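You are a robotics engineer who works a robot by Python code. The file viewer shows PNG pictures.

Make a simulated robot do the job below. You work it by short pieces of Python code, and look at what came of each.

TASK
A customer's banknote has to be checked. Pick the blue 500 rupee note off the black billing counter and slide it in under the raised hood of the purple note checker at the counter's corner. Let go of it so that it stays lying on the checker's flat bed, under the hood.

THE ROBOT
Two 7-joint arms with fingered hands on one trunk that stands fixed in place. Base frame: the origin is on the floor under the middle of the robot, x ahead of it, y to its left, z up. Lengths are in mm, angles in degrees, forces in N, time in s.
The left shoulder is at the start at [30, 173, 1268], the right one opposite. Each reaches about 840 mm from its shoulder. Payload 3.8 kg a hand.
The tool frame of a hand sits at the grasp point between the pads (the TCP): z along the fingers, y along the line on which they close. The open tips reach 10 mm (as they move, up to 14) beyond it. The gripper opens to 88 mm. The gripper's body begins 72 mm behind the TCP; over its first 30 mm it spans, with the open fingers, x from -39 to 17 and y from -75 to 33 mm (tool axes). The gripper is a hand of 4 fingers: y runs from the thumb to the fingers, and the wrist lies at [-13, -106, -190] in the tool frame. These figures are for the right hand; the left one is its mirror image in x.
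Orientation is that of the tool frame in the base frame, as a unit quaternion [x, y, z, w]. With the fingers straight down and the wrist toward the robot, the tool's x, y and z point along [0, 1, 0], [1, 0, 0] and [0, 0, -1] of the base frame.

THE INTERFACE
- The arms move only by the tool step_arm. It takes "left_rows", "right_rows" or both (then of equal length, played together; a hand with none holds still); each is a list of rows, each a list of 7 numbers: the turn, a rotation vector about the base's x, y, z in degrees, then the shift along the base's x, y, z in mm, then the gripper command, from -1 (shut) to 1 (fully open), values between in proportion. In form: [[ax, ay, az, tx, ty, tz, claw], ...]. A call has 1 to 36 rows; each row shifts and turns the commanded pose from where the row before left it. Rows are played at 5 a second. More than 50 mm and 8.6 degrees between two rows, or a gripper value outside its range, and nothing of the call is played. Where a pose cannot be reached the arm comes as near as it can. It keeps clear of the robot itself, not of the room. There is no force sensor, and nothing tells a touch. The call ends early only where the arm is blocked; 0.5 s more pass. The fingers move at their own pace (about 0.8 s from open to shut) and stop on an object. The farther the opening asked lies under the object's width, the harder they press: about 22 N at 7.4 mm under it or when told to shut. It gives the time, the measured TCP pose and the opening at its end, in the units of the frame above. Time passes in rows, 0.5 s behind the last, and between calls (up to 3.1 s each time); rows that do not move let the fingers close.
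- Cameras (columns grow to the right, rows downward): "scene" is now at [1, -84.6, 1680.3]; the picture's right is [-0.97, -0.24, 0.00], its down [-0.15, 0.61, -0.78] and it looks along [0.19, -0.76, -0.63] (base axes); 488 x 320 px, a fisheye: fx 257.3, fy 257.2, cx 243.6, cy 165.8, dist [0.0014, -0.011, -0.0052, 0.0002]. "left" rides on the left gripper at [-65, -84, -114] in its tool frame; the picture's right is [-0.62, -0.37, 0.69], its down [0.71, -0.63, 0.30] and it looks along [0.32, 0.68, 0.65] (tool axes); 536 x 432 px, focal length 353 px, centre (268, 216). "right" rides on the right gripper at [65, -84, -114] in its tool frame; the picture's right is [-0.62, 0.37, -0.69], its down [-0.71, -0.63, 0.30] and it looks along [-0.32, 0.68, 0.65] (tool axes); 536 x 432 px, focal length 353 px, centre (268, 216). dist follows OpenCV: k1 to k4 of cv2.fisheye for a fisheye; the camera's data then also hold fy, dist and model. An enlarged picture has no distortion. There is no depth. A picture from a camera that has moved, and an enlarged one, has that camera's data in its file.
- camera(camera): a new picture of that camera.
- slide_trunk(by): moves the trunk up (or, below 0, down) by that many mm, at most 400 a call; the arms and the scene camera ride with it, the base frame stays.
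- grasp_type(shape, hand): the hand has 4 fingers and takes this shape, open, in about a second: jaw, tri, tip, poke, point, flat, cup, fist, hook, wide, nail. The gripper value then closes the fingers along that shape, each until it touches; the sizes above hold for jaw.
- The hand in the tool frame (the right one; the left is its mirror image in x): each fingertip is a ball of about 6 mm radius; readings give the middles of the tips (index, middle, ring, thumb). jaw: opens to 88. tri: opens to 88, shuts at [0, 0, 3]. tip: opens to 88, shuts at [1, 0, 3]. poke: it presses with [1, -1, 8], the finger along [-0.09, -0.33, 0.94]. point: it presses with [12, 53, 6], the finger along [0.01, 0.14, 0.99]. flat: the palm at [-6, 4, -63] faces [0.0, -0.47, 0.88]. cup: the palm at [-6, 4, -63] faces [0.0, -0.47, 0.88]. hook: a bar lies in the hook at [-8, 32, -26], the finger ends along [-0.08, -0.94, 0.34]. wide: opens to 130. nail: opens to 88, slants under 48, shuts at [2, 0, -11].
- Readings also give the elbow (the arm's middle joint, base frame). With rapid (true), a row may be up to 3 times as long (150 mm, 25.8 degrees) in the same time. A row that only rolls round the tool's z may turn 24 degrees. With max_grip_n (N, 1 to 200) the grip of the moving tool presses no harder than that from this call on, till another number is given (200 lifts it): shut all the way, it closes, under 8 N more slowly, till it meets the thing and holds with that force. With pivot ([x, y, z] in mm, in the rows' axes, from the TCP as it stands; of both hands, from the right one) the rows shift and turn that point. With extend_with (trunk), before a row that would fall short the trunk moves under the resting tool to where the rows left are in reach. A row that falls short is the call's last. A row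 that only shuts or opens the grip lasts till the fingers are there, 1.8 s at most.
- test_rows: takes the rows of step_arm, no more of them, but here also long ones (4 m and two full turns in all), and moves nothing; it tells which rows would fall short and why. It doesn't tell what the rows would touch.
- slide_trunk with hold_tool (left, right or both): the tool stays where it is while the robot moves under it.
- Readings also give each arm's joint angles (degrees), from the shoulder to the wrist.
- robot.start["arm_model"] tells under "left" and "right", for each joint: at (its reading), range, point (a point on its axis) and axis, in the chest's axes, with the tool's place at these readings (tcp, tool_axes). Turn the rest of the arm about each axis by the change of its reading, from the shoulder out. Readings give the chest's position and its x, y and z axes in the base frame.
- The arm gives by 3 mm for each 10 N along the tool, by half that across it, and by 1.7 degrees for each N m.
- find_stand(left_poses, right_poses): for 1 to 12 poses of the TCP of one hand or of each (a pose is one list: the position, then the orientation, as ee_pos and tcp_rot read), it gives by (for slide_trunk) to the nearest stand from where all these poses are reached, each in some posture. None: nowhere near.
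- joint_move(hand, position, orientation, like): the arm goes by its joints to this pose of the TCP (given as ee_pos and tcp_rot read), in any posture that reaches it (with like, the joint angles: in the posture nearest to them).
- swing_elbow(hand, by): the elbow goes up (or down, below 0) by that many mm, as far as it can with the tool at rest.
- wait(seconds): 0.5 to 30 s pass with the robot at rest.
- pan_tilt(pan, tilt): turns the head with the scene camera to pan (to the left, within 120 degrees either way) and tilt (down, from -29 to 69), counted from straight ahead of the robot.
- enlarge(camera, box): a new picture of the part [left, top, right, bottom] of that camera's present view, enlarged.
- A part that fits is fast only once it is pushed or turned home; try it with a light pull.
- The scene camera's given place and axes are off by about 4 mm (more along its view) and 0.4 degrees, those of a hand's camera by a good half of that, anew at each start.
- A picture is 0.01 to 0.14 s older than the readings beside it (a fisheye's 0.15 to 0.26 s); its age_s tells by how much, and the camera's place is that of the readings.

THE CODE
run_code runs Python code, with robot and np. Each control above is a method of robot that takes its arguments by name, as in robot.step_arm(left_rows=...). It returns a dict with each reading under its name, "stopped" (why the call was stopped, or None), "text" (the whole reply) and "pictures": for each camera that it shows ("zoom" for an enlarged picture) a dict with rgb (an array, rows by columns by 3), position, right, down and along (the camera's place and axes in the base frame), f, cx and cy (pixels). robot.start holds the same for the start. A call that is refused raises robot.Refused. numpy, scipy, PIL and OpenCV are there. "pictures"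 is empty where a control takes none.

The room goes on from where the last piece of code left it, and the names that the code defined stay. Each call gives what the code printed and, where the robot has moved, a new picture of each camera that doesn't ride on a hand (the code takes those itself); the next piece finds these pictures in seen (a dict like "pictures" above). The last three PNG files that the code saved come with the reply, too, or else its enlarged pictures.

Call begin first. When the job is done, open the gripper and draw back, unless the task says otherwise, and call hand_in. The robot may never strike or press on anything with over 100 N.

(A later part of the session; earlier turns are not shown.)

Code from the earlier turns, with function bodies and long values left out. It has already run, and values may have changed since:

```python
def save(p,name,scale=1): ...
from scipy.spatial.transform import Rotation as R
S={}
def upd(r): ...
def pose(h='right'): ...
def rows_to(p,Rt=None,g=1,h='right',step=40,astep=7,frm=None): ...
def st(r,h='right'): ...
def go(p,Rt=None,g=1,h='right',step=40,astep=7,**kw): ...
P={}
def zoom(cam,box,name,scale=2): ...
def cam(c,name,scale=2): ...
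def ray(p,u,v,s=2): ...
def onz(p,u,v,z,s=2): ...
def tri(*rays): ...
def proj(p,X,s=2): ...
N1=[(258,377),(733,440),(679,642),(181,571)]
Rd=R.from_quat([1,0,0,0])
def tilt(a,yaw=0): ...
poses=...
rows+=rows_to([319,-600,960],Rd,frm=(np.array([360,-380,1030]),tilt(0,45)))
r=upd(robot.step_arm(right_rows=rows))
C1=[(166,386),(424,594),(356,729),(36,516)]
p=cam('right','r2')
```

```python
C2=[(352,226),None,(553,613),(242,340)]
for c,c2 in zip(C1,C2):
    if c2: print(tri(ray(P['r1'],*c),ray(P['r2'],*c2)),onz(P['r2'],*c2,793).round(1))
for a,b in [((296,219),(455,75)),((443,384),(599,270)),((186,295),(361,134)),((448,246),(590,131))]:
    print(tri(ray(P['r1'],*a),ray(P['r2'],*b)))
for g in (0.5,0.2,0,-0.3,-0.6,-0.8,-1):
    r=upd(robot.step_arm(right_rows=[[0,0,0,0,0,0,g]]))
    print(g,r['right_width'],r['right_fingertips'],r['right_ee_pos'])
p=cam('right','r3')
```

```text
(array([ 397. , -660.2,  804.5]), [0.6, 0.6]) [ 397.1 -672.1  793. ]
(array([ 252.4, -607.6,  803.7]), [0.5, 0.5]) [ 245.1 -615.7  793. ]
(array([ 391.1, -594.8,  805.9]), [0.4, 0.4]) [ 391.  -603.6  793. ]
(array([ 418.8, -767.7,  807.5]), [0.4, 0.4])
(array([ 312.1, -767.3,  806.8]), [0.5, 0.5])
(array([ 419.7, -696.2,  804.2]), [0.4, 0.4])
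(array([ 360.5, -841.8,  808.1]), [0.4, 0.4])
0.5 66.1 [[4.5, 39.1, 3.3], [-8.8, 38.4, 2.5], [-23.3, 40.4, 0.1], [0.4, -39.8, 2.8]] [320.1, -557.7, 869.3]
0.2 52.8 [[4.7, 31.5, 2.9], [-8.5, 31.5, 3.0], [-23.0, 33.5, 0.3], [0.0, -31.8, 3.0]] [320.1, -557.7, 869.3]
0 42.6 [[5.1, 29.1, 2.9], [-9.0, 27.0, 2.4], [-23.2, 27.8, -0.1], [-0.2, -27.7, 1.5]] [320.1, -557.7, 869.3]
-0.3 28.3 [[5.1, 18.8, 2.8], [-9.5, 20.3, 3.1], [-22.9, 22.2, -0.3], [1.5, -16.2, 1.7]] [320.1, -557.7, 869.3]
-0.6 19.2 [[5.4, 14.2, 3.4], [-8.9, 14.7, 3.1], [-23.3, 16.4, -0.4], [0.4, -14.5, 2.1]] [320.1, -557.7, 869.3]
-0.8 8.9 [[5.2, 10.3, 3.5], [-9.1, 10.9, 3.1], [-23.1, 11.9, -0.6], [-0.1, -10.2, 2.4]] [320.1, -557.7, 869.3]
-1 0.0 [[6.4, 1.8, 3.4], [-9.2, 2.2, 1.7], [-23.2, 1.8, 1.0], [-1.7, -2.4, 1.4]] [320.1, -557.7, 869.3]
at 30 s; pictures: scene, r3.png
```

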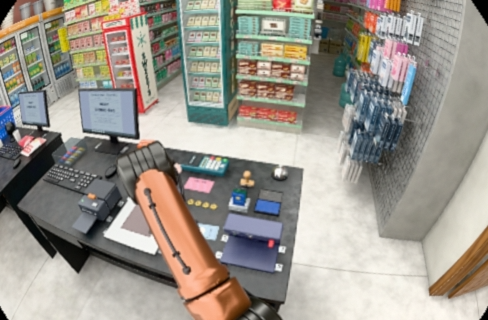

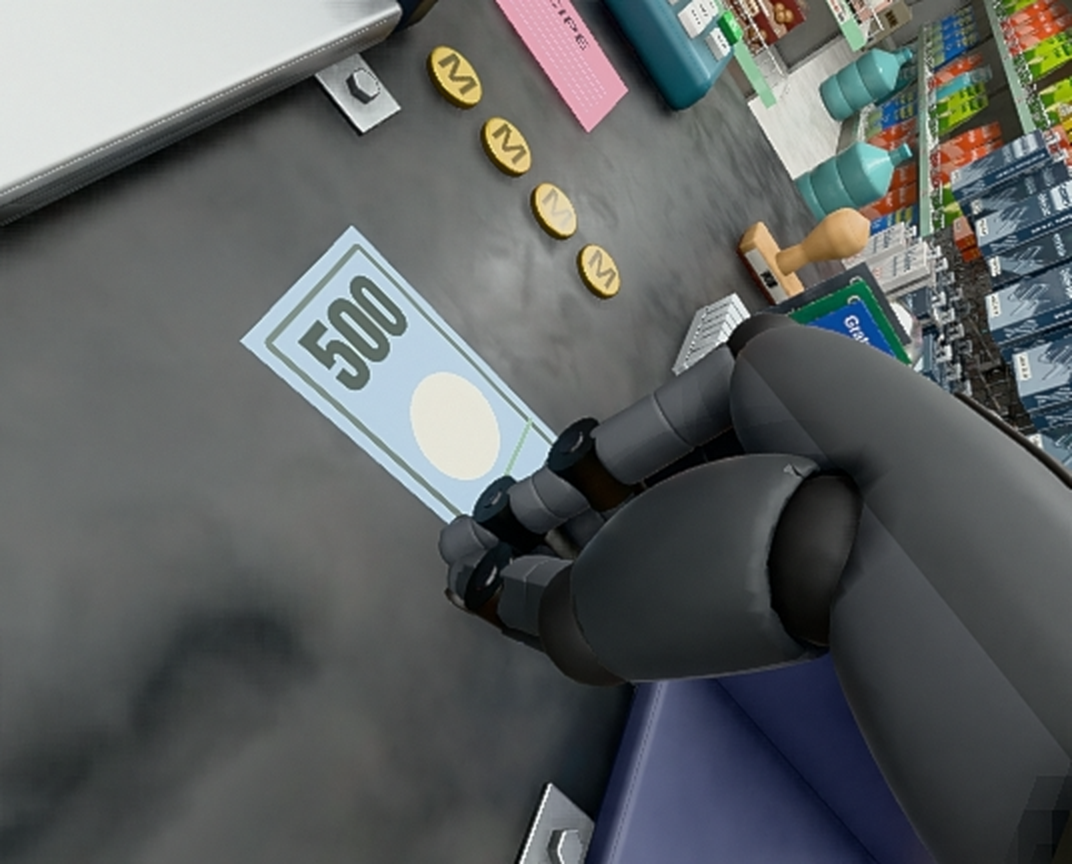

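```python
G=[-0.1]
def mv(d=(0,0,0),rv=(0,0,0),g=None,n=1,h='right',quiet=False,**kw):
    if g is not None: G[0]=g
    row=list(map(float,np.r_[np.array(rv)/n,np.array(d)/n,G[0]]))
    r=upd(robot.step_arm(**{h+'_rows':[row]*n},**kw))
    if not quiet: print(r['stopped'],r[h+'_ee_pos'],r[h+'_tcp_rot'],r[h+'_width'],r[h+'_fingertips'])
    return r
mv(g=-0.1)
mv((0,0,-47),n=4)
z0=S['right_ee_pos'][2]; c=z0
for i in range(12):
    mv((0,0,-1.5)); c-=1.5
    print('  cmd',round(c,1),'diff',round(S['right_ee_pos'][2]-c,1))
    if S['right_ee_pos'][2]-c>1.6: break
p=cam('right','r4')
```

```text
None [320.1, -557.7, 869.3] [1.0, 0.0, 0.001, -0.001] 37.4 [[4.9, 25.1, 4.2], [-8.8, 26.0, 4.4], [-23.5, 25.7, 1.0], [0.1, -26.7, 3.6]]
None [319.1, -558.3, 820.7] [1.0, 0.0, 0.001, -0.001] 37.4 [[4.9, 25.1, 4.2], [-8.8, 26.0, 4.4], [-23.5, 25.7, 1.0], [0.1, -26.7, 3.6]]
None [320.0, -559.5, 820.5] [1.0, 0.0, 0.001, -0.001] 37.4 [[4.9, 25.1, 4.2], [-8.8, 26.0, 4.4], [-23.5, 25.7, 1.0], [0.1, -26.7, 3.6]]
  cmd 819.2 diff 1.3
None [320.3, -559.6, 820.0] [1.0, 0.0, 0.001, -0.001] 37.4 [[4.9, 25.1, 4.2], [-8.8, 26.0, 4.4], [-23.5, 25.7, 1.0], [0.1, -26.7, 3.6]]
  cmd 817.7 diff 2.3
at 34 s; pictures: scene, r4.png
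```

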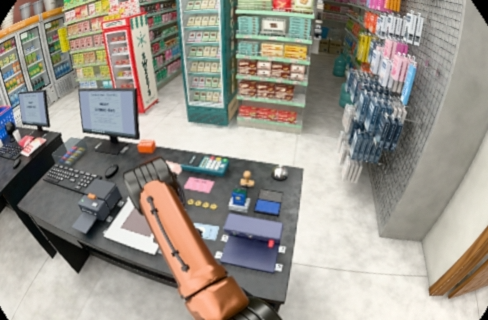

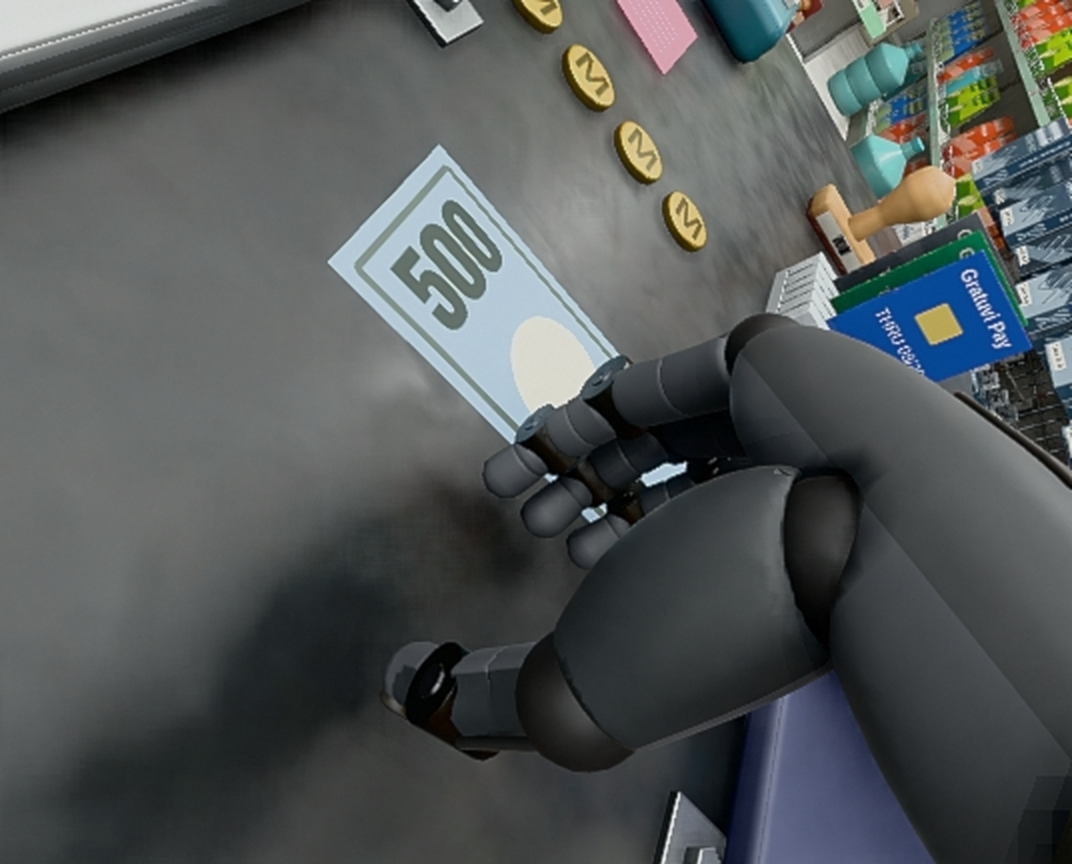

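```python
for a,b,c_ in [((166,386),(352,226),(440,144)),((36,516),(242,340),(328,262))]:
    print(tri(ray(P['r1'],*a),ray(P['r2'],*b),ray(P['r4'],*c_)),tri(ray(P['r2'],*b),ray(P['r4'],*c_)))
f0=np.array(S['right_fingertips'])
for i in range(7):
    mv((0,0,-1.5)); c-=1.5
    print('  cmd',round(c,1),'diff',round(S['right_ee_pos'][2]-c,1))
    if np.abs(np.array(S['right_fingertips'])-f0).max()>0.5: break
p=cam('right','r5')
```

```text
(array([ 396.9, -662.3,  801.3]), [1.0, 0.9, 0.8]) (array([ 396.9, -669.7,  795.3]), [0.1, 0.1])
(array([ 391. , -596.7,  801. ]), [0.8, 1.2, 0.9]) (array([ 391. , -605.3,  790.4]), [0.1, 0.1])
None [319.7, -560.5, 816.8] [1.0, 0.0, 0.001, -0.001] 37.4 [[4.9, 25.1, 4.2], [-8.8, 26.0, 4.4], [-23.5, 25.7, 1.0], [0.1, -26.7, 3.6]]
  cmd 816.2 diff 0.6
None [319.9, -560.6, 816.5] [1.0, 0.0, 0.001, -0.001] 37.4 [[4.9, 25.1, 4.2], [-8.8, 26.0, 4.4], [-23.5, 25.7, 1.0], [0.1, -26.7, 3.6]]
  cmd 814.7 diff 1.8
None [319.8, -559.7, 815.1] [1.0, 0.0, 0.001, -0.001] 37.4 [[4.9, 25.1, 4.2], [-8.8, 26.0, 4.4], [-23.5, 25.7, 1.0], [0.1, -26.7, 3.6]]
  cmd 813.2 diff 1.9
None [319.8, -559.8, 812.5] [1.0, 0.0, 0.001, -0.001] 37.4 [[4.9, 25.1, 4.2], [-8.8, 26.0, 4.4], [-23.5, 25.7, 1.0], [0.1, -26.7, 3.6]]
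  cmd 811.7 diff 0.8
None [320.7, -560.1, 811.8] [1.0, 0.0, 0.001, -0.001] 37.4 [[4.9, 25.1, 4.2], [-8.8, 26.0, 4.4], [-23.5, 25.7, 1.0], [0.1, -26.7, 3.6]]
  cmd 810.2 diff 1.6
None [320.0, -561.2, 810.5] [1.0, 0.0, 0.001, 0.0] 38.4 [[4.9, 25.1, 4.2], [-8.8, 26.0, 4.4], [-23.5, 25.7, 1.0], [0.1, -26.7, 3.6]]
  cmd 808.7 diff 1.8
None [320.0, -561.1, 810.3] [1.0, 0.0, 0.001, 0.0] 39.7 [[4.7, 25.6, 3.5], [-8.6, 26.2, 2.0], [-23.5, 25.7, 1.0], [0.1, -26.7, 3.6]]
  cmd 807.2 diff 3.1
at 37 s; pictures: scene, r5.png
```

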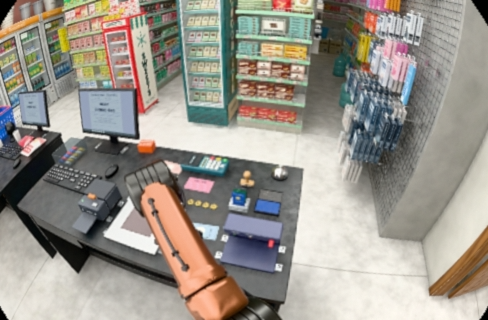

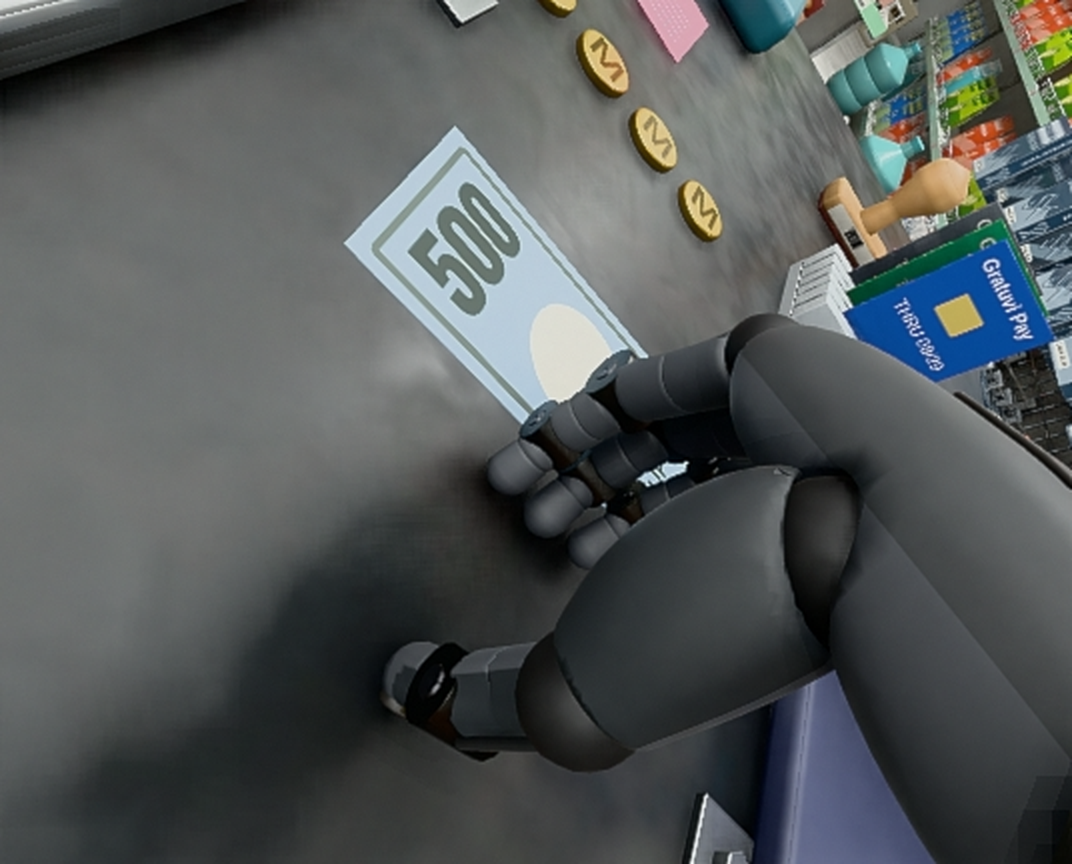

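```python
ZC=800.7
q=np.array([onz(P['r1'],*c_,ZC) for c_ in C1]); print(q.round(1),q.mean(0))
print([onz(P['r2'],*c_,ZC).round(1) for c_ in C2 if c_])
mv((0,0,18),n=2)
mv((4,-76,0),rv=(0,0,5.3),n=4,g=-0.1)
mv((0,0,-10),n=2)
p=cam('right','r6')
zoom('right',[140,150,380,390],'r6z')
```

```text
[[ 397.8 -662.2  800.7]
 [ 255.8 -673.9  800.7]
 [ 250.5 -608.4  800.7]
 [ 391.7 -596.3  800.7]] [ 323.93516488 -635.2252337   800.7       ]
[array([ 396.6, -664.1,  800.7]), array([ 250.7, -610. ,  800.7]), array([ 390.8, -598.3,  800.7])]
None [319.2, -559.5, 825.1] [1.0, 0.0, 0.001, -0.001] 39.7 [[4.7, 25.6, 3.5], [-8.6, 26.2, 2.0], [-23.5, 25.7, 1.0], [0.1, -26.7, 3.6]]
None [323.8, -636.5, 826.3] [0.999, 0.044, -0.003, -0.002] 39.7 [[4.7, 25.6, 3.5], [-8.6, 26.2, 2.0], [-23.5, 25.7, 1.0], [0.1, -26.7, 3.6]]
None [323.5, -635.4, 816.9] [0.999, 0.044, -0.003, -0.001] 39.7 [[4.7, 25.6, 3.5], [-8.6, 26.2, 2.0], [-23.5, 25.7, 1.0], [0.1, -26.7, 3.6]]
r6z (432, 536, 3) {'position': array([ 380.7, -545.7,  931.5]), 'right': array([-0.5798, -0.422 ,  0.6969]), 'down': array([-0.7697,  0.5641, -0.2988]), 'along': array([-0.2671, -0.7097, -0.6519]), 'f': 635.3, 'cx': 282.4, 'cy': 118.8, 'age_s': 0.034}
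at 40 s; pictures: scene, r6.png, r6z.png
```

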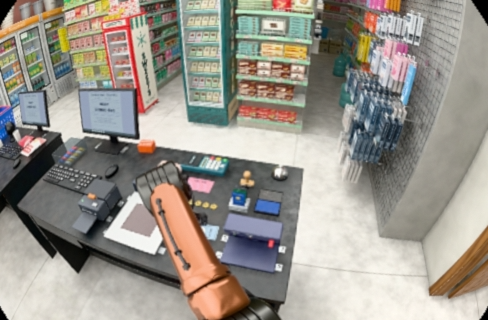

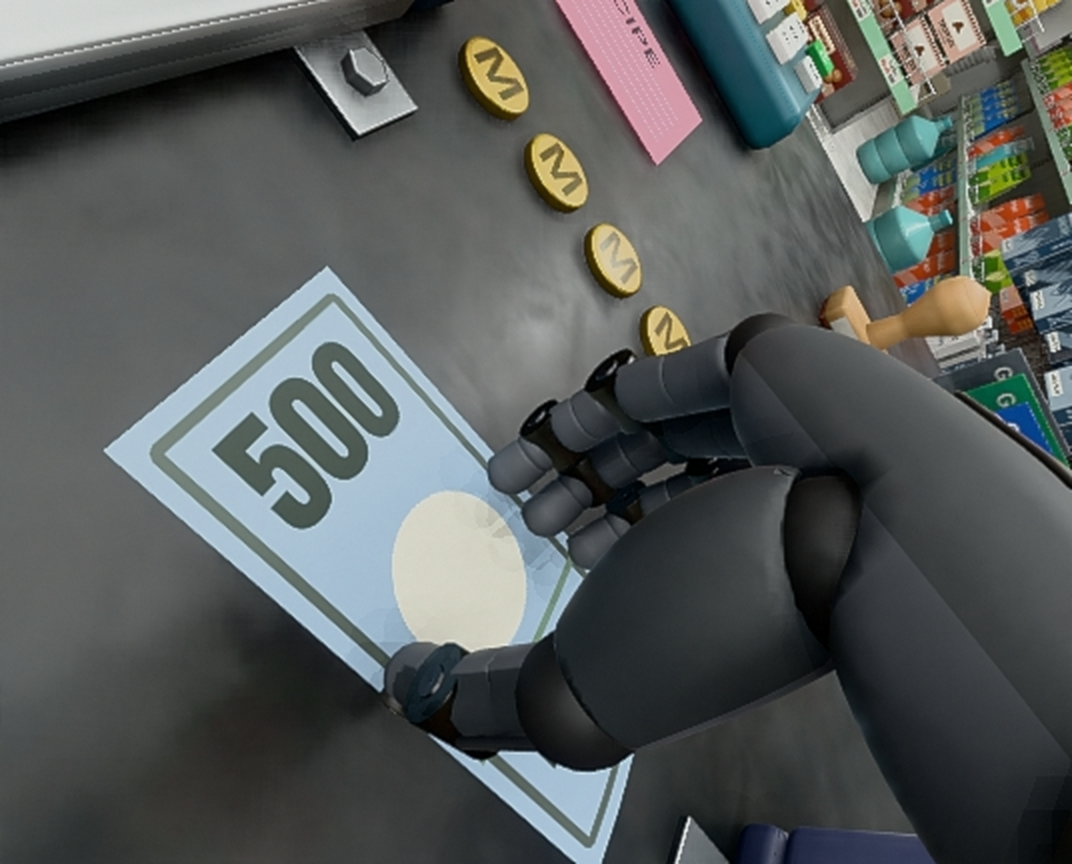

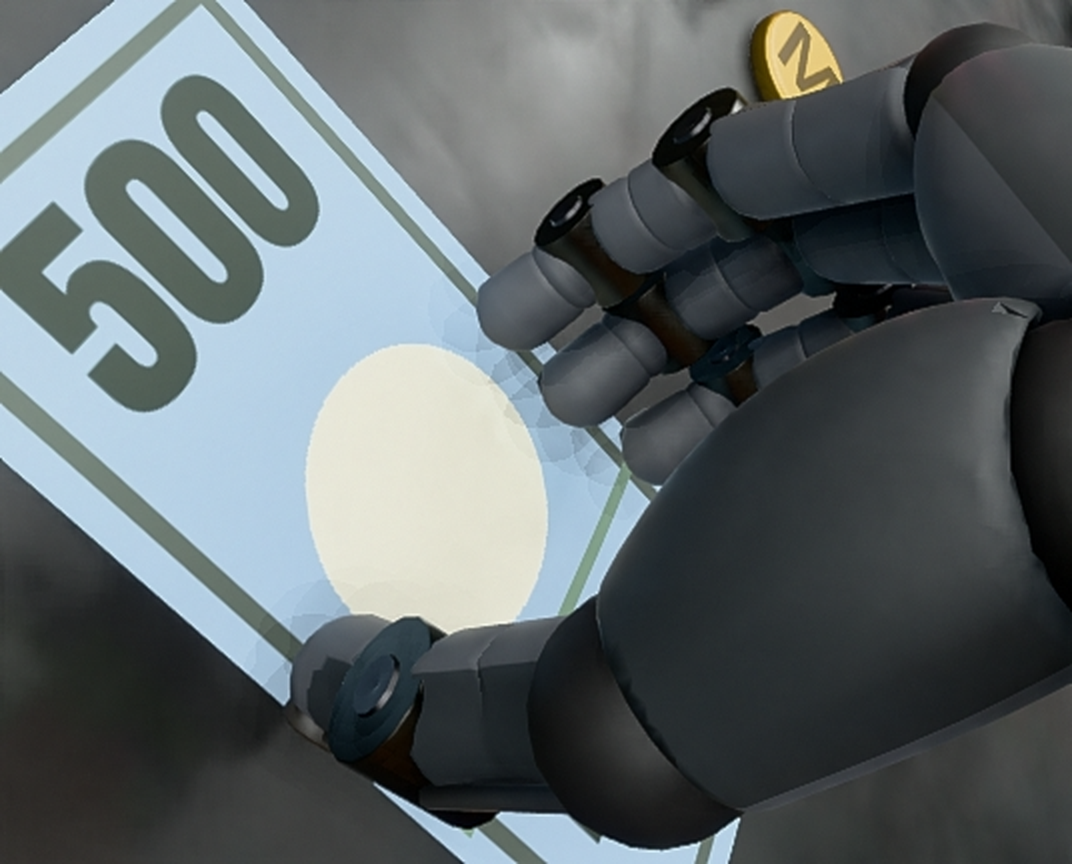

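```python
mv((0,0,-9),n=3)
cam('right','r7')
mv(g=-0.25); mv(g=-0.4)
cam('right','r8');
```

```text
None [324.3, -635.9, 809.5] [0.999, 0.044, -0.002, 0.001] 39.8 [[4.7, 25.6, 3.5], [-8.8, 24.7, 3.6], [-23.5, 25.7, 1.0], [0.1, -26.7, 3.6]]
None [324.2, -634.7, 807.8] [0.999, 0.044, -0.002, 0.0] 22.1 [[5.6, 12.0, 1.2], [-8.7, 15.1, 1.3], [-23.1, 14.8, 0.4], [1.5, -5.1, -2.0]]
None [323.7, -635.8, 809.5] [0.999, 0.044, -0.002, 0.001] 26.0 [[4.4, 18.9, 2.8], [-9.6, 18.6, 2.9], [-23.0, 19.4, 0.4], [-0.2, -19.7, 1.9]]
at 43 s; pictures: scene, r7.png, r8.png
```

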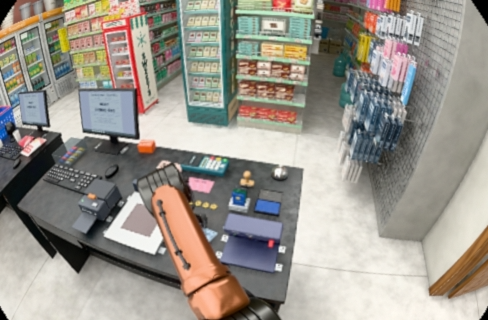

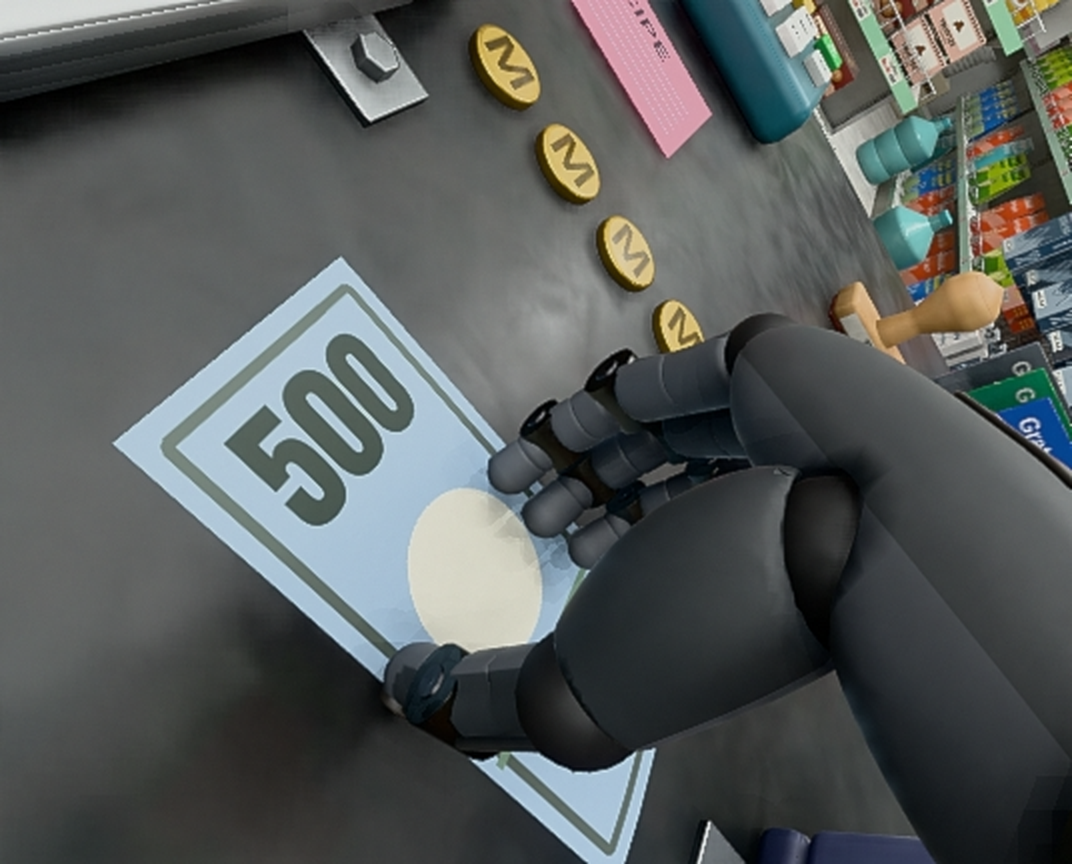

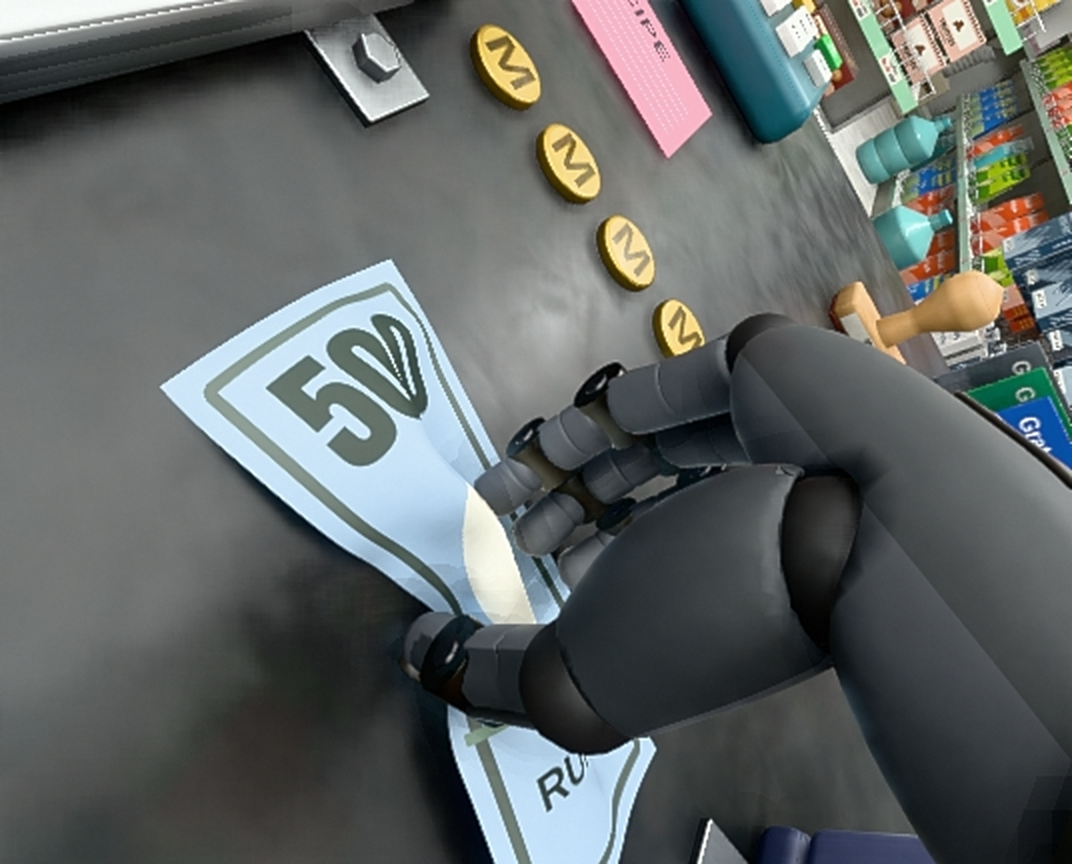

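```python
zoom('right',[150,190,350,390],'r8z')
zoom('scene',[180,205,240,265],'s8z');
```

```text
r8z (432, 536, 3) {'position': array([ 382.3, -545.3,  924.1]), 'right': array([-0.5821, -0.4207,  0.6958]), 'down': array([-0.7685,  0.5642, -0.3018]), 'along': array([-0.2656, -0.7103, -0.6518]), 'f': 762.3, 'cx': 306.9, 'cy': 56.2, 'age_s': 0.045}
s8z (488, 488, 3) {'position': array([ 7.000e-01, -8.380e+01,  1.631e+03]), 'right': array([-9.713e-01, -2.378e-01,  1.000e-04]), 'down': array([-0.1487,  0.6072, -0.7805]), 'along': array([ 0.1855, -0.7581, -0.6251]), 'f': 1820.5, 'cx': 498.9, 'cy': -274.0, 'age_s': 0.164}
at 43 s; pictures: r8z.png, s8z.png
```

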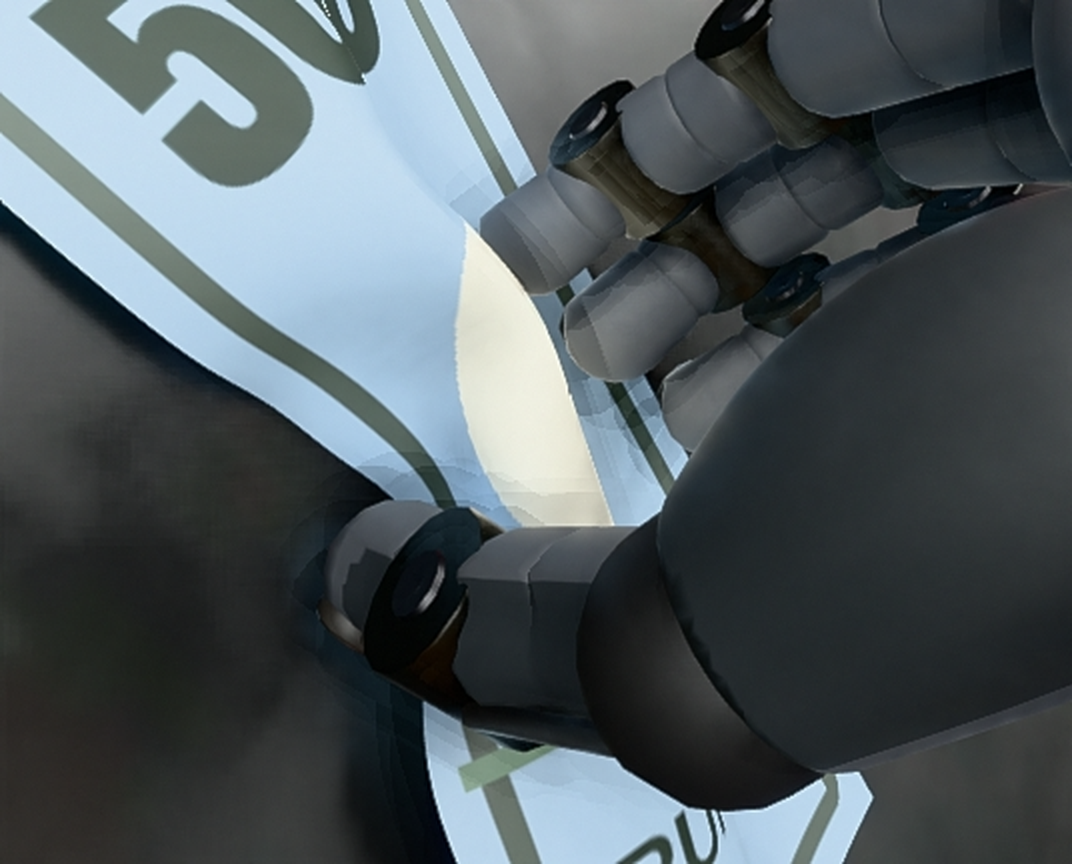

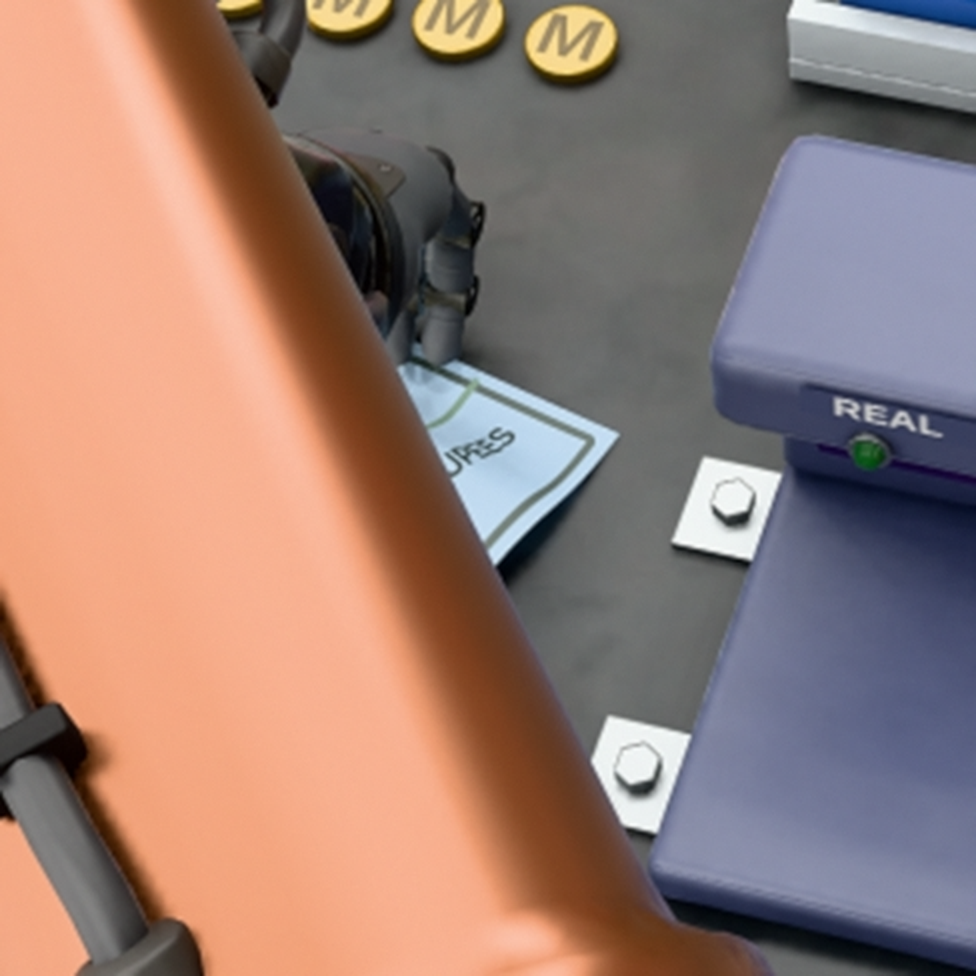

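```python
mv(g=-1,max_grip_n=7)
mv(n=3)
cam('right','r9')
mv((0,0,24),n=6)
cam('right','r10');
```

```text
None [323.5, -633.9, 811.3] [0.999, 0.044, -0.001, -0.003] 12.7 [[5.3, 12.4, 3.5], [-9.3, 11.8, 2.3], [-24.0, 10.9, 0.3], [-0.1, -18.2, 3.5]]
None [324.7, -633.7, 811.9] [0.999, 0.043, -0.001, -0.002] 0.0 [[4.7, 0.7, 3.7], [-9.6, -0.3, 4.8], [-22.9, -1.7, 0.9], [-0.7, -10.4, 5.3]]
None [322.8, -634.4, 831.1] [0.999, 0.043, -0.002, -0.002] 0.0 [[4.5, 2.0, 4.2], [-9.6, -0.3, 4.8], [-22.9, -1.7, 0.9], [-1.8, -8.6, 3.8]]
at 46 s; pictures: scene, r9.png, r10.png
```

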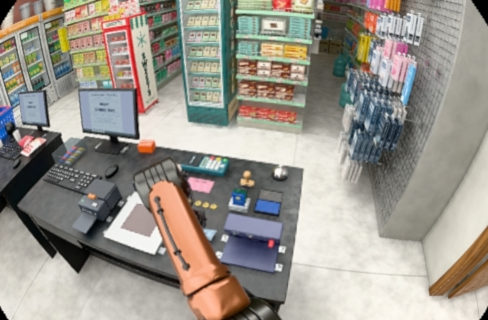

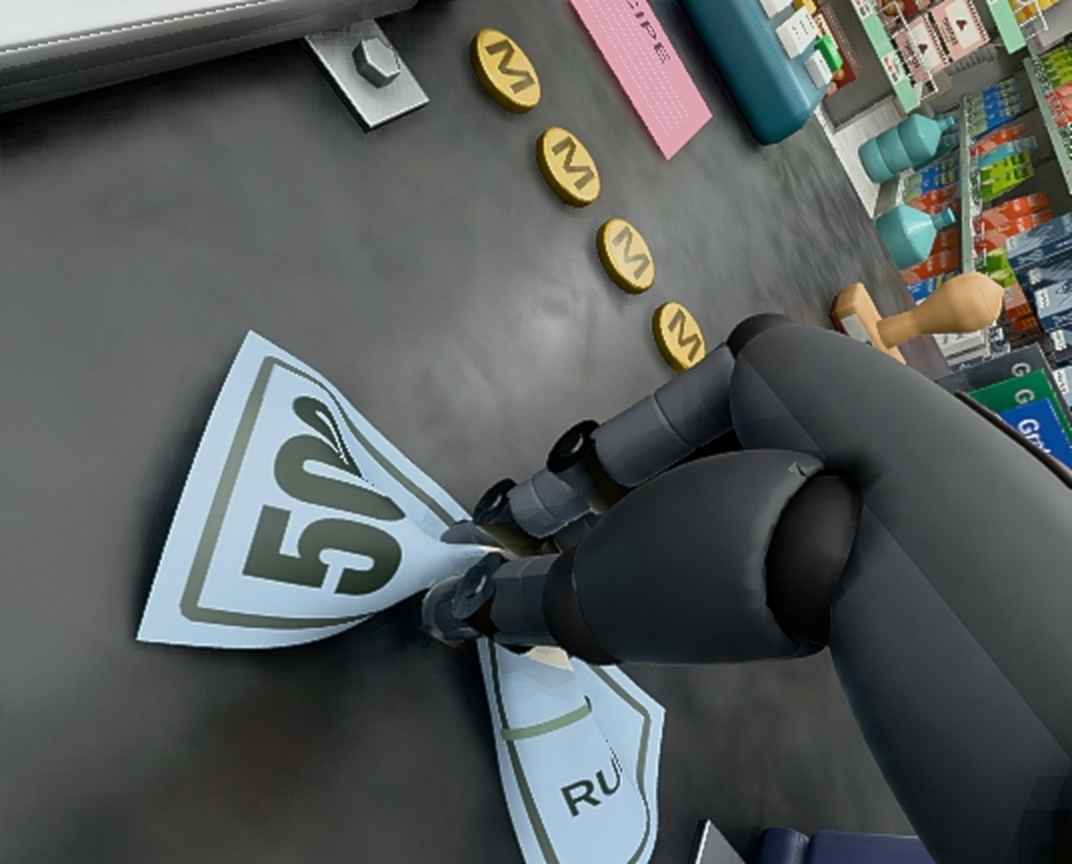

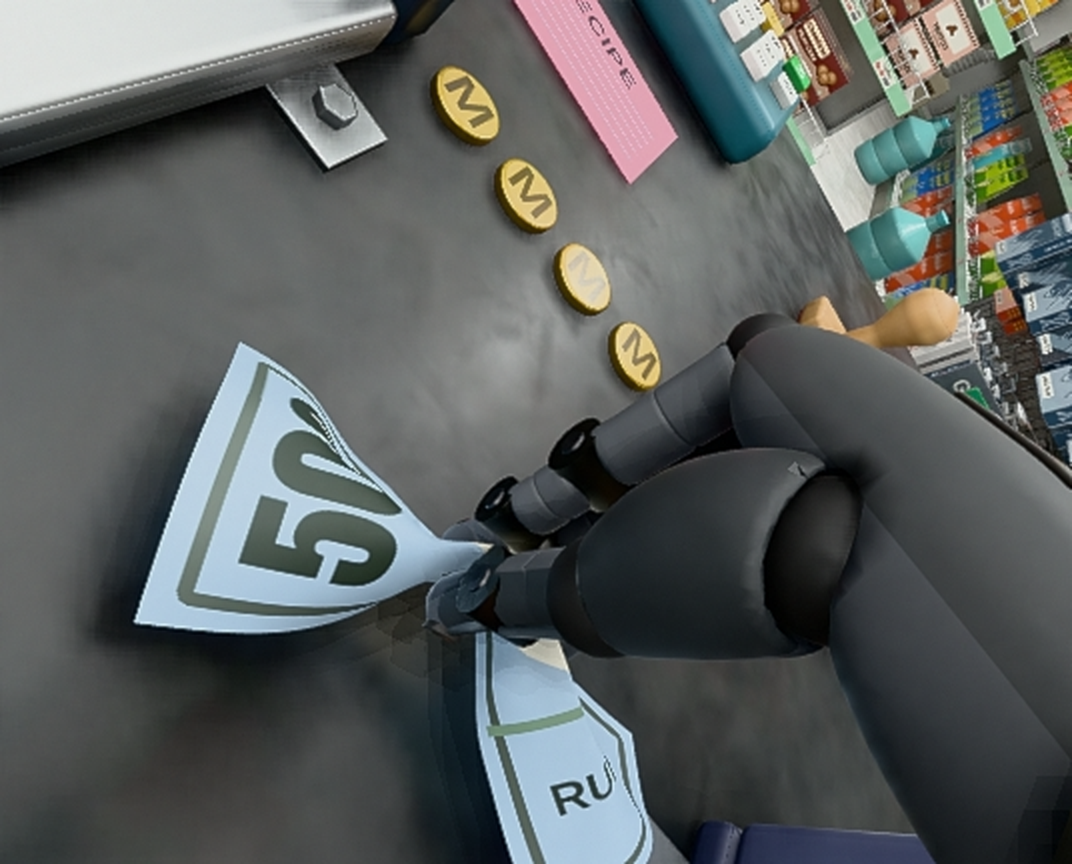

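```python
mv((0,0,50),n=5)
mv((0,130,0),rv=(0,0,-5.3),n=8)
cam('right','r11')
mv((-110,15,0),n=7)
cam('right','r12');
st(robot.wait(seconds=0.5))
```

```text
None [323.3, -636.3, 883.4] [0.999, 0.043, -0.002, -0.002] 0.0 [[4.5, 2.0, 4.2], [-9.6, -0.3, 4.8], [-22.9, -1.7, 0.9], [-1.8, -8.6, 3.8]]
None [322.5, -506.5, 881.8] [1.0, -0.001, -0.002, -0.001] 0.0 [[4.5, 2.0, 4.2], [-9.6, -0.3, 4.8], [-22.9, -1.7, 0.9], [-1.8, -8.6, 3.8]]
None [213.7, -490.5, 880.6] [1.0, -0.001, -0.002, -0.001] 0.0 [[4.5, 2.0, 4.2], [-9.6, -0.3, 4.8], [-22.9, -1.7, 0.9], [-1.3, -8.1, 4.3]]
stopped None t 52.4 right [213.9, -490.8, 881.1] [1.0, -0.001, -0.002, -0.001] w 0.0 j [36.2, 42.1, -21.3, 133.7, 31.9, -43.7, 10.2] elb [214.2, -391.9, 1371.4] chest [0.8, -0.2, 1218.9]
at 52 s; pictures: scene, r11.png, r12.png
```

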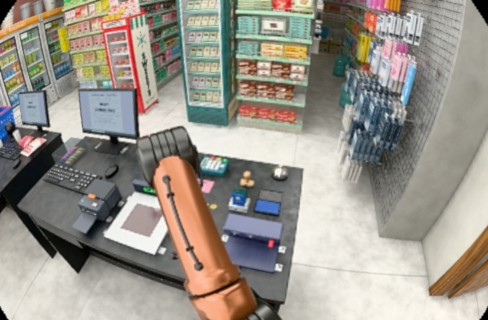

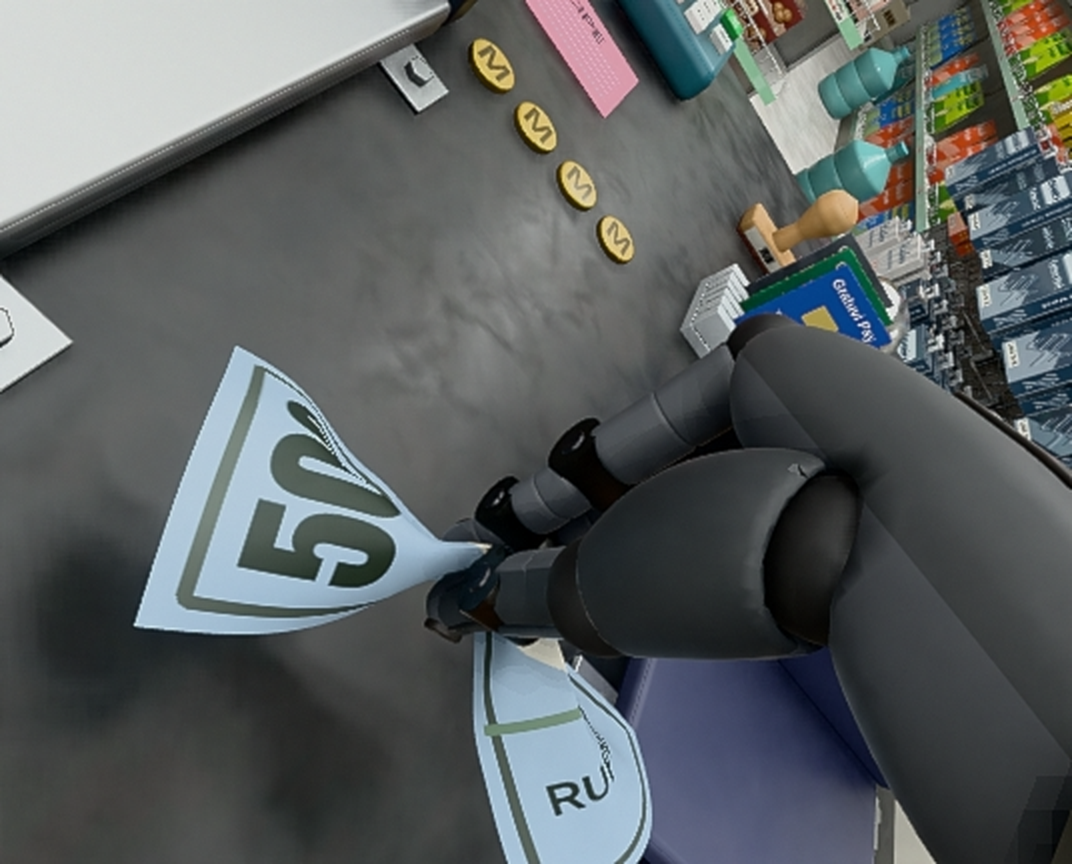

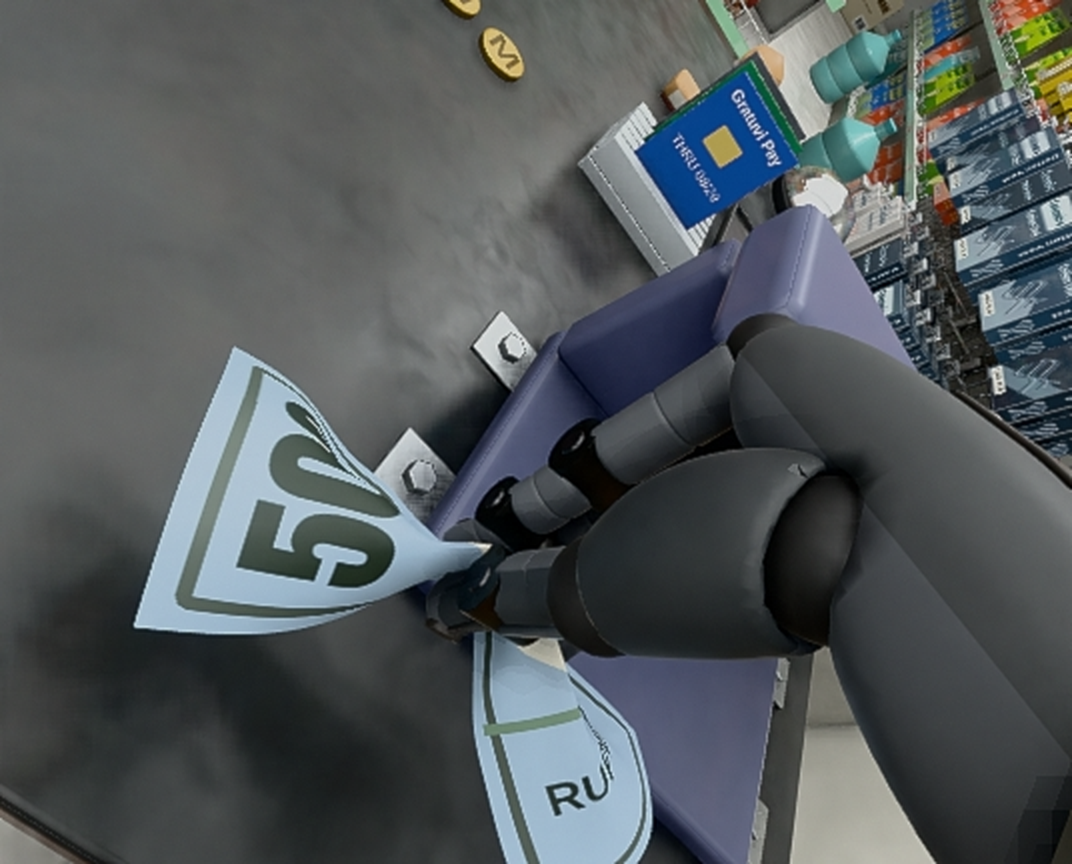

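```python
print('boltBL',onz(P['r12'],511,347,806).round(1),'boltFL',onz(P['r12'],419,476,806).round(1))
print('plateB corners',onz(P['r12'],501,311,802.5).round(1),onz(P['r12'],472,346,802.5).round(1),'plateF',onz(P['r12'],411,428,802.5).round(1))
print('bedBL',onz(P['r12'],560,352,818).round(1),'bed right edge',onz(P['r12'],778,660,818).round(1),onz(P['r12'],748,860,818).round(1))
for nm,uv,y in [('hoodTFL',(810,210),None),('hoodBFL',(715,335),None)]:
    o,d=ray(P['r12'],*uv); print(nm,(o+d*(202-o[0])/d[0]).round(1))
for a in (0,30,45):
    pz=[[103,-490,860]+list(tilt(a).as_quat()),[103,-550 if a==0 else -600,828]+list(tilt(a).as_quat())]
    print(a,robot.find_stand(right_poses=[list(map(float,p)) for p in pz])['text'])
    rows=rows_to([103,-490,860],tilt(a),g=-1); rows+=rows_to(pz[1][:3],tilt(a),g=-1,frm=(np.array([103,-490,860]),tilt(a)))
    print(robot.test_rows(right_rows=rows)['text'])
```

```text
boltBL [ 215.6 -624.7  806. ] boltFL [ 215.3 -545.2  806. ]
plateB corners [ 227.5 -638.8  802.5] [ 227.9 -610.8  802.5] plateF [ 226.8 -559.6  802.5]
bedBL [ 200.8 -632.8  818. ] bed right edge [  15.3 -614.   818. ] [  13.9 -521.4  818. ]
hoodTFL [ 202.  -638.4  928.8]
hoodBFL [ 202.  -579.6  906.8]
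0 by: 0.0
every row is in reach
right fingertips at the last pose, as now bent (base frame): [[108.0, -552.0, 825.0], [93.0, -550.0, 825.0], [80.0, -548.0, 828.0], [102.0, -542.0, 825.0]]
30 by: 0.0
every row is in reach
right fingertips at the last pose, as now bent (base frame): [[108.0, -604.0, 826.0], [93.0, -603.0, 825.0], [80.0, -599.0, 827.0], [102.0, -596.0, 821.0]]
45 by: 0.0
every row is in reach
right fingertips at the last pose, as now bent (base frame): [[108.0, -605.0, 828.0], [93.0, -603.0, 826.0], [80.0, -600.0, 827.0], [102.0, -598.0, 821.0]]
at 52 s; pictures: scene
```

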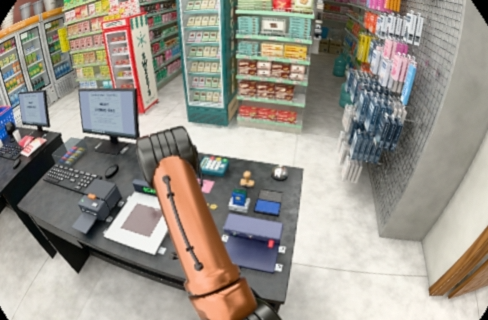

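```python
p0,R0=pose()
def totool(p,u,v,x):
    o,d=ray(p,u,v); o=R0.inv().apply(o-p0); d=R0.inv().apply(d); return (o+d*(x-o[0])/d[0]).round(1)
print('back outline')
for uv in [(445,530),(490,485),(560,435),(590,418),(650,385),(725,343),(755,316),(800,323),(880,350),(960,395),(1070,465)]: print(uv,totool(P['r12'],*uv,7))
print('thumb outline')
for uv in [(428,620),(455,642),(530,640),(610,657),(700,660),(800,657),(850,720),(925,860)]: print(uv,totool(P['r12'],*uv,2))
print('note corners from landing picture r9 on counter plane')
for uv in [(250,331),(136,640),(664,710)]: print(onz(P['r9'],*uv,801).round(1),onz(P['r9'],*uv,815).round(1))
```

```text
back outline
(445, 530) [ 7.   8.4 19.4]
(490, 485) [ 7.  21.1 10.8]
(560, 435) [ 7.  31.4 -8.3]
(590, 418) [  7.   33.4 -17. ]
(650, 385) [  7.   36.7 -33.4]
(725, 343) [  7.   40.7 -51.5]
(755, 316) [  7.   46.8 -57.4]
(800, 323) [  7.   35.2 -68.8]
(880, 350) [  7.   15.3 -84.2]
(960, 395) [  7.   -2.3 -94.7]
(1070, 465) [   7.   -19.5 -104.1]
thumb outline
(428, 620) [  2.  -15.6  12.7]
(455, 642) [  2.  -23.2  -2.3]
(530, 640) [  2.  -25.8 -24.8]
(610, 657) [  2.  -31.5 -44.8]
(700, 660) [  2.  -33.9 -60.9]
(800, 657) [  2.  -35.  -74.7]
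(850, 720) [  2.  -43.2 -81. ]
(925, 860) [  2.  -56.  -88.1]
note corners from landing picture r9 on counter plane
[ 393.7 -632.6  801. ] [ 392.4 -622.9  815. ]
[ 364.6 -579.1  801. ] [ 366.6 -575.4  815. ]
[ 252.  -654.5  801. ] [ 266.6 -642.3  815. ]
at 52 s; pictures: none, as the robot has not moved
```

```python
mv((-108,0,0),n=7)
mv((0,-15,0),rv=(-35,0,0),n=8)
st(robot.wait(seconds=0.5))
cam('right','r13');
```

```text
None [106.1, -491.2, 880.5] [1.0, 0.0, -0.002, -0.001] 0.0 [[4.5, 2.0, 4.2], [-9.6, -0.3, 4.8], [-22.9, -1.7, 0.9], [-1.3, -8.1, 4.3]]
None [106.0, -506.2, 880.7] [0.954, 0.0, -0.002, 0.3] 0.0 [[4.5, 2.0, 4.2], [-9.6, -0.3, 4.8], [-22.9, -1.7, 0.9], [-1.3, -8.1, 4.3]]
stopped None t 56.6 right [106.1, -506.1, 880.5] [0.954, 0.0, -0.002, 0.3] w 0.0 j [52.2, 67.7, -18.0, 138.7, 31.3, -105.3, 27.1] elb [211.6, -442.2, 1220.2] chest [0.7, -0.2, 1219.1]
at 57 s; pictures: scene, r13.png
```

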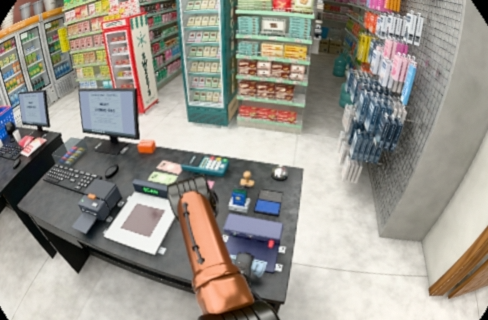

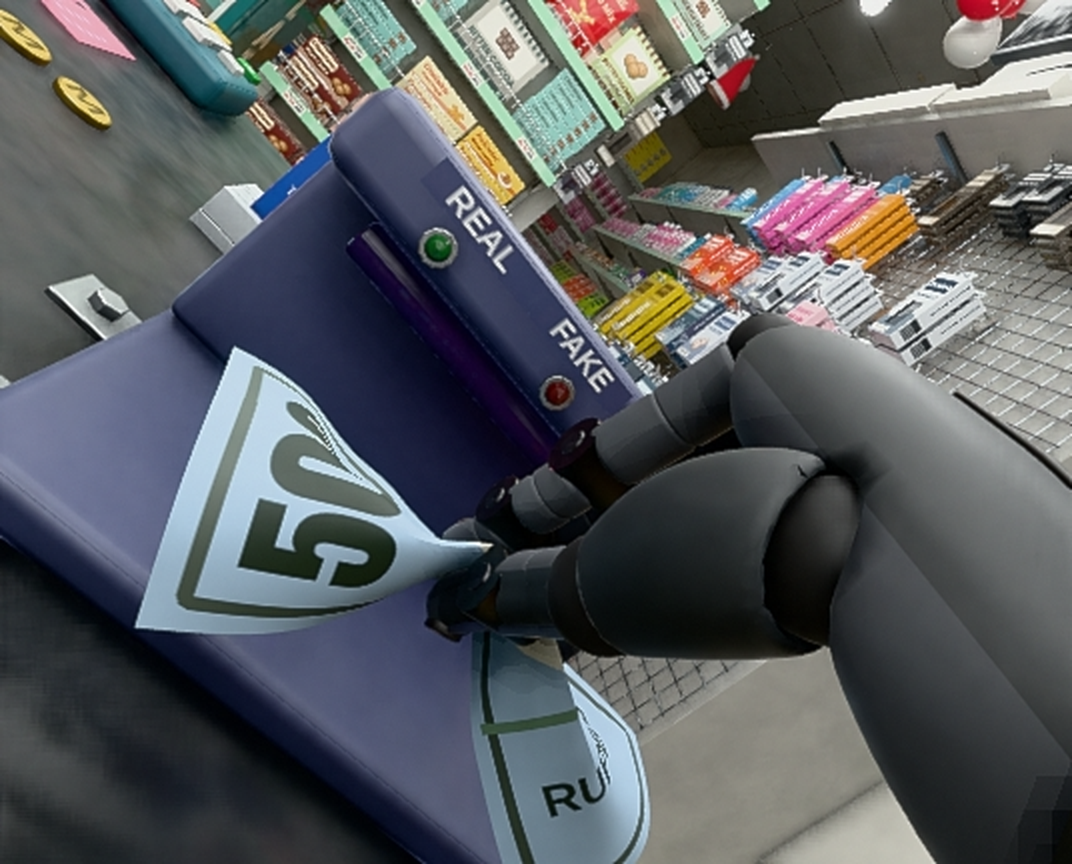

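```python
mv((0,-32,-20),n=5)
st(robot.wait(seconds=0.5))
cam('right','r14')
zoom('scene',[215,215,295,295],'s14');
```

```text
None [105.4, -538.9, 861.8] [0.954, 0.0, -0.002, 0.3] 0.0 [[4.5, 2.0, 4.2], [-9.6, -0.3, 4.8], [-22.9, -1.7, 0.9], [-1.3, -8.1, 4.3]]
stopped None t 58.6 right [105.6, -539.0, 861.4] [0.954, 0.0, -0.002, 0.3] w 0.0 j [53.4, 68.2, -20.3, 131.8, 28.2, -99.4, 25.2] elb [206.9, -446.7, 1215.7] chest [0.7, -0.2, 1219.1]
s14 (488, 488, 3) {'position': array([ 1.0000e+00, -8.4400e+01,  1.6318e+03]), 'right': array([-9.713e-01, -2.378e-01,  2.000e-04]), 'down': array([-0.1489,  0.6075, -0.7802]), 'along': array([ 0.1854, -0.7579, -0.6255]), 'f': 1338.6, 'cx': 176.8, 'cy': -259.3, 'age_s': 0.18}
at 59 s; pictures: scene, r14.png, s14.png
```

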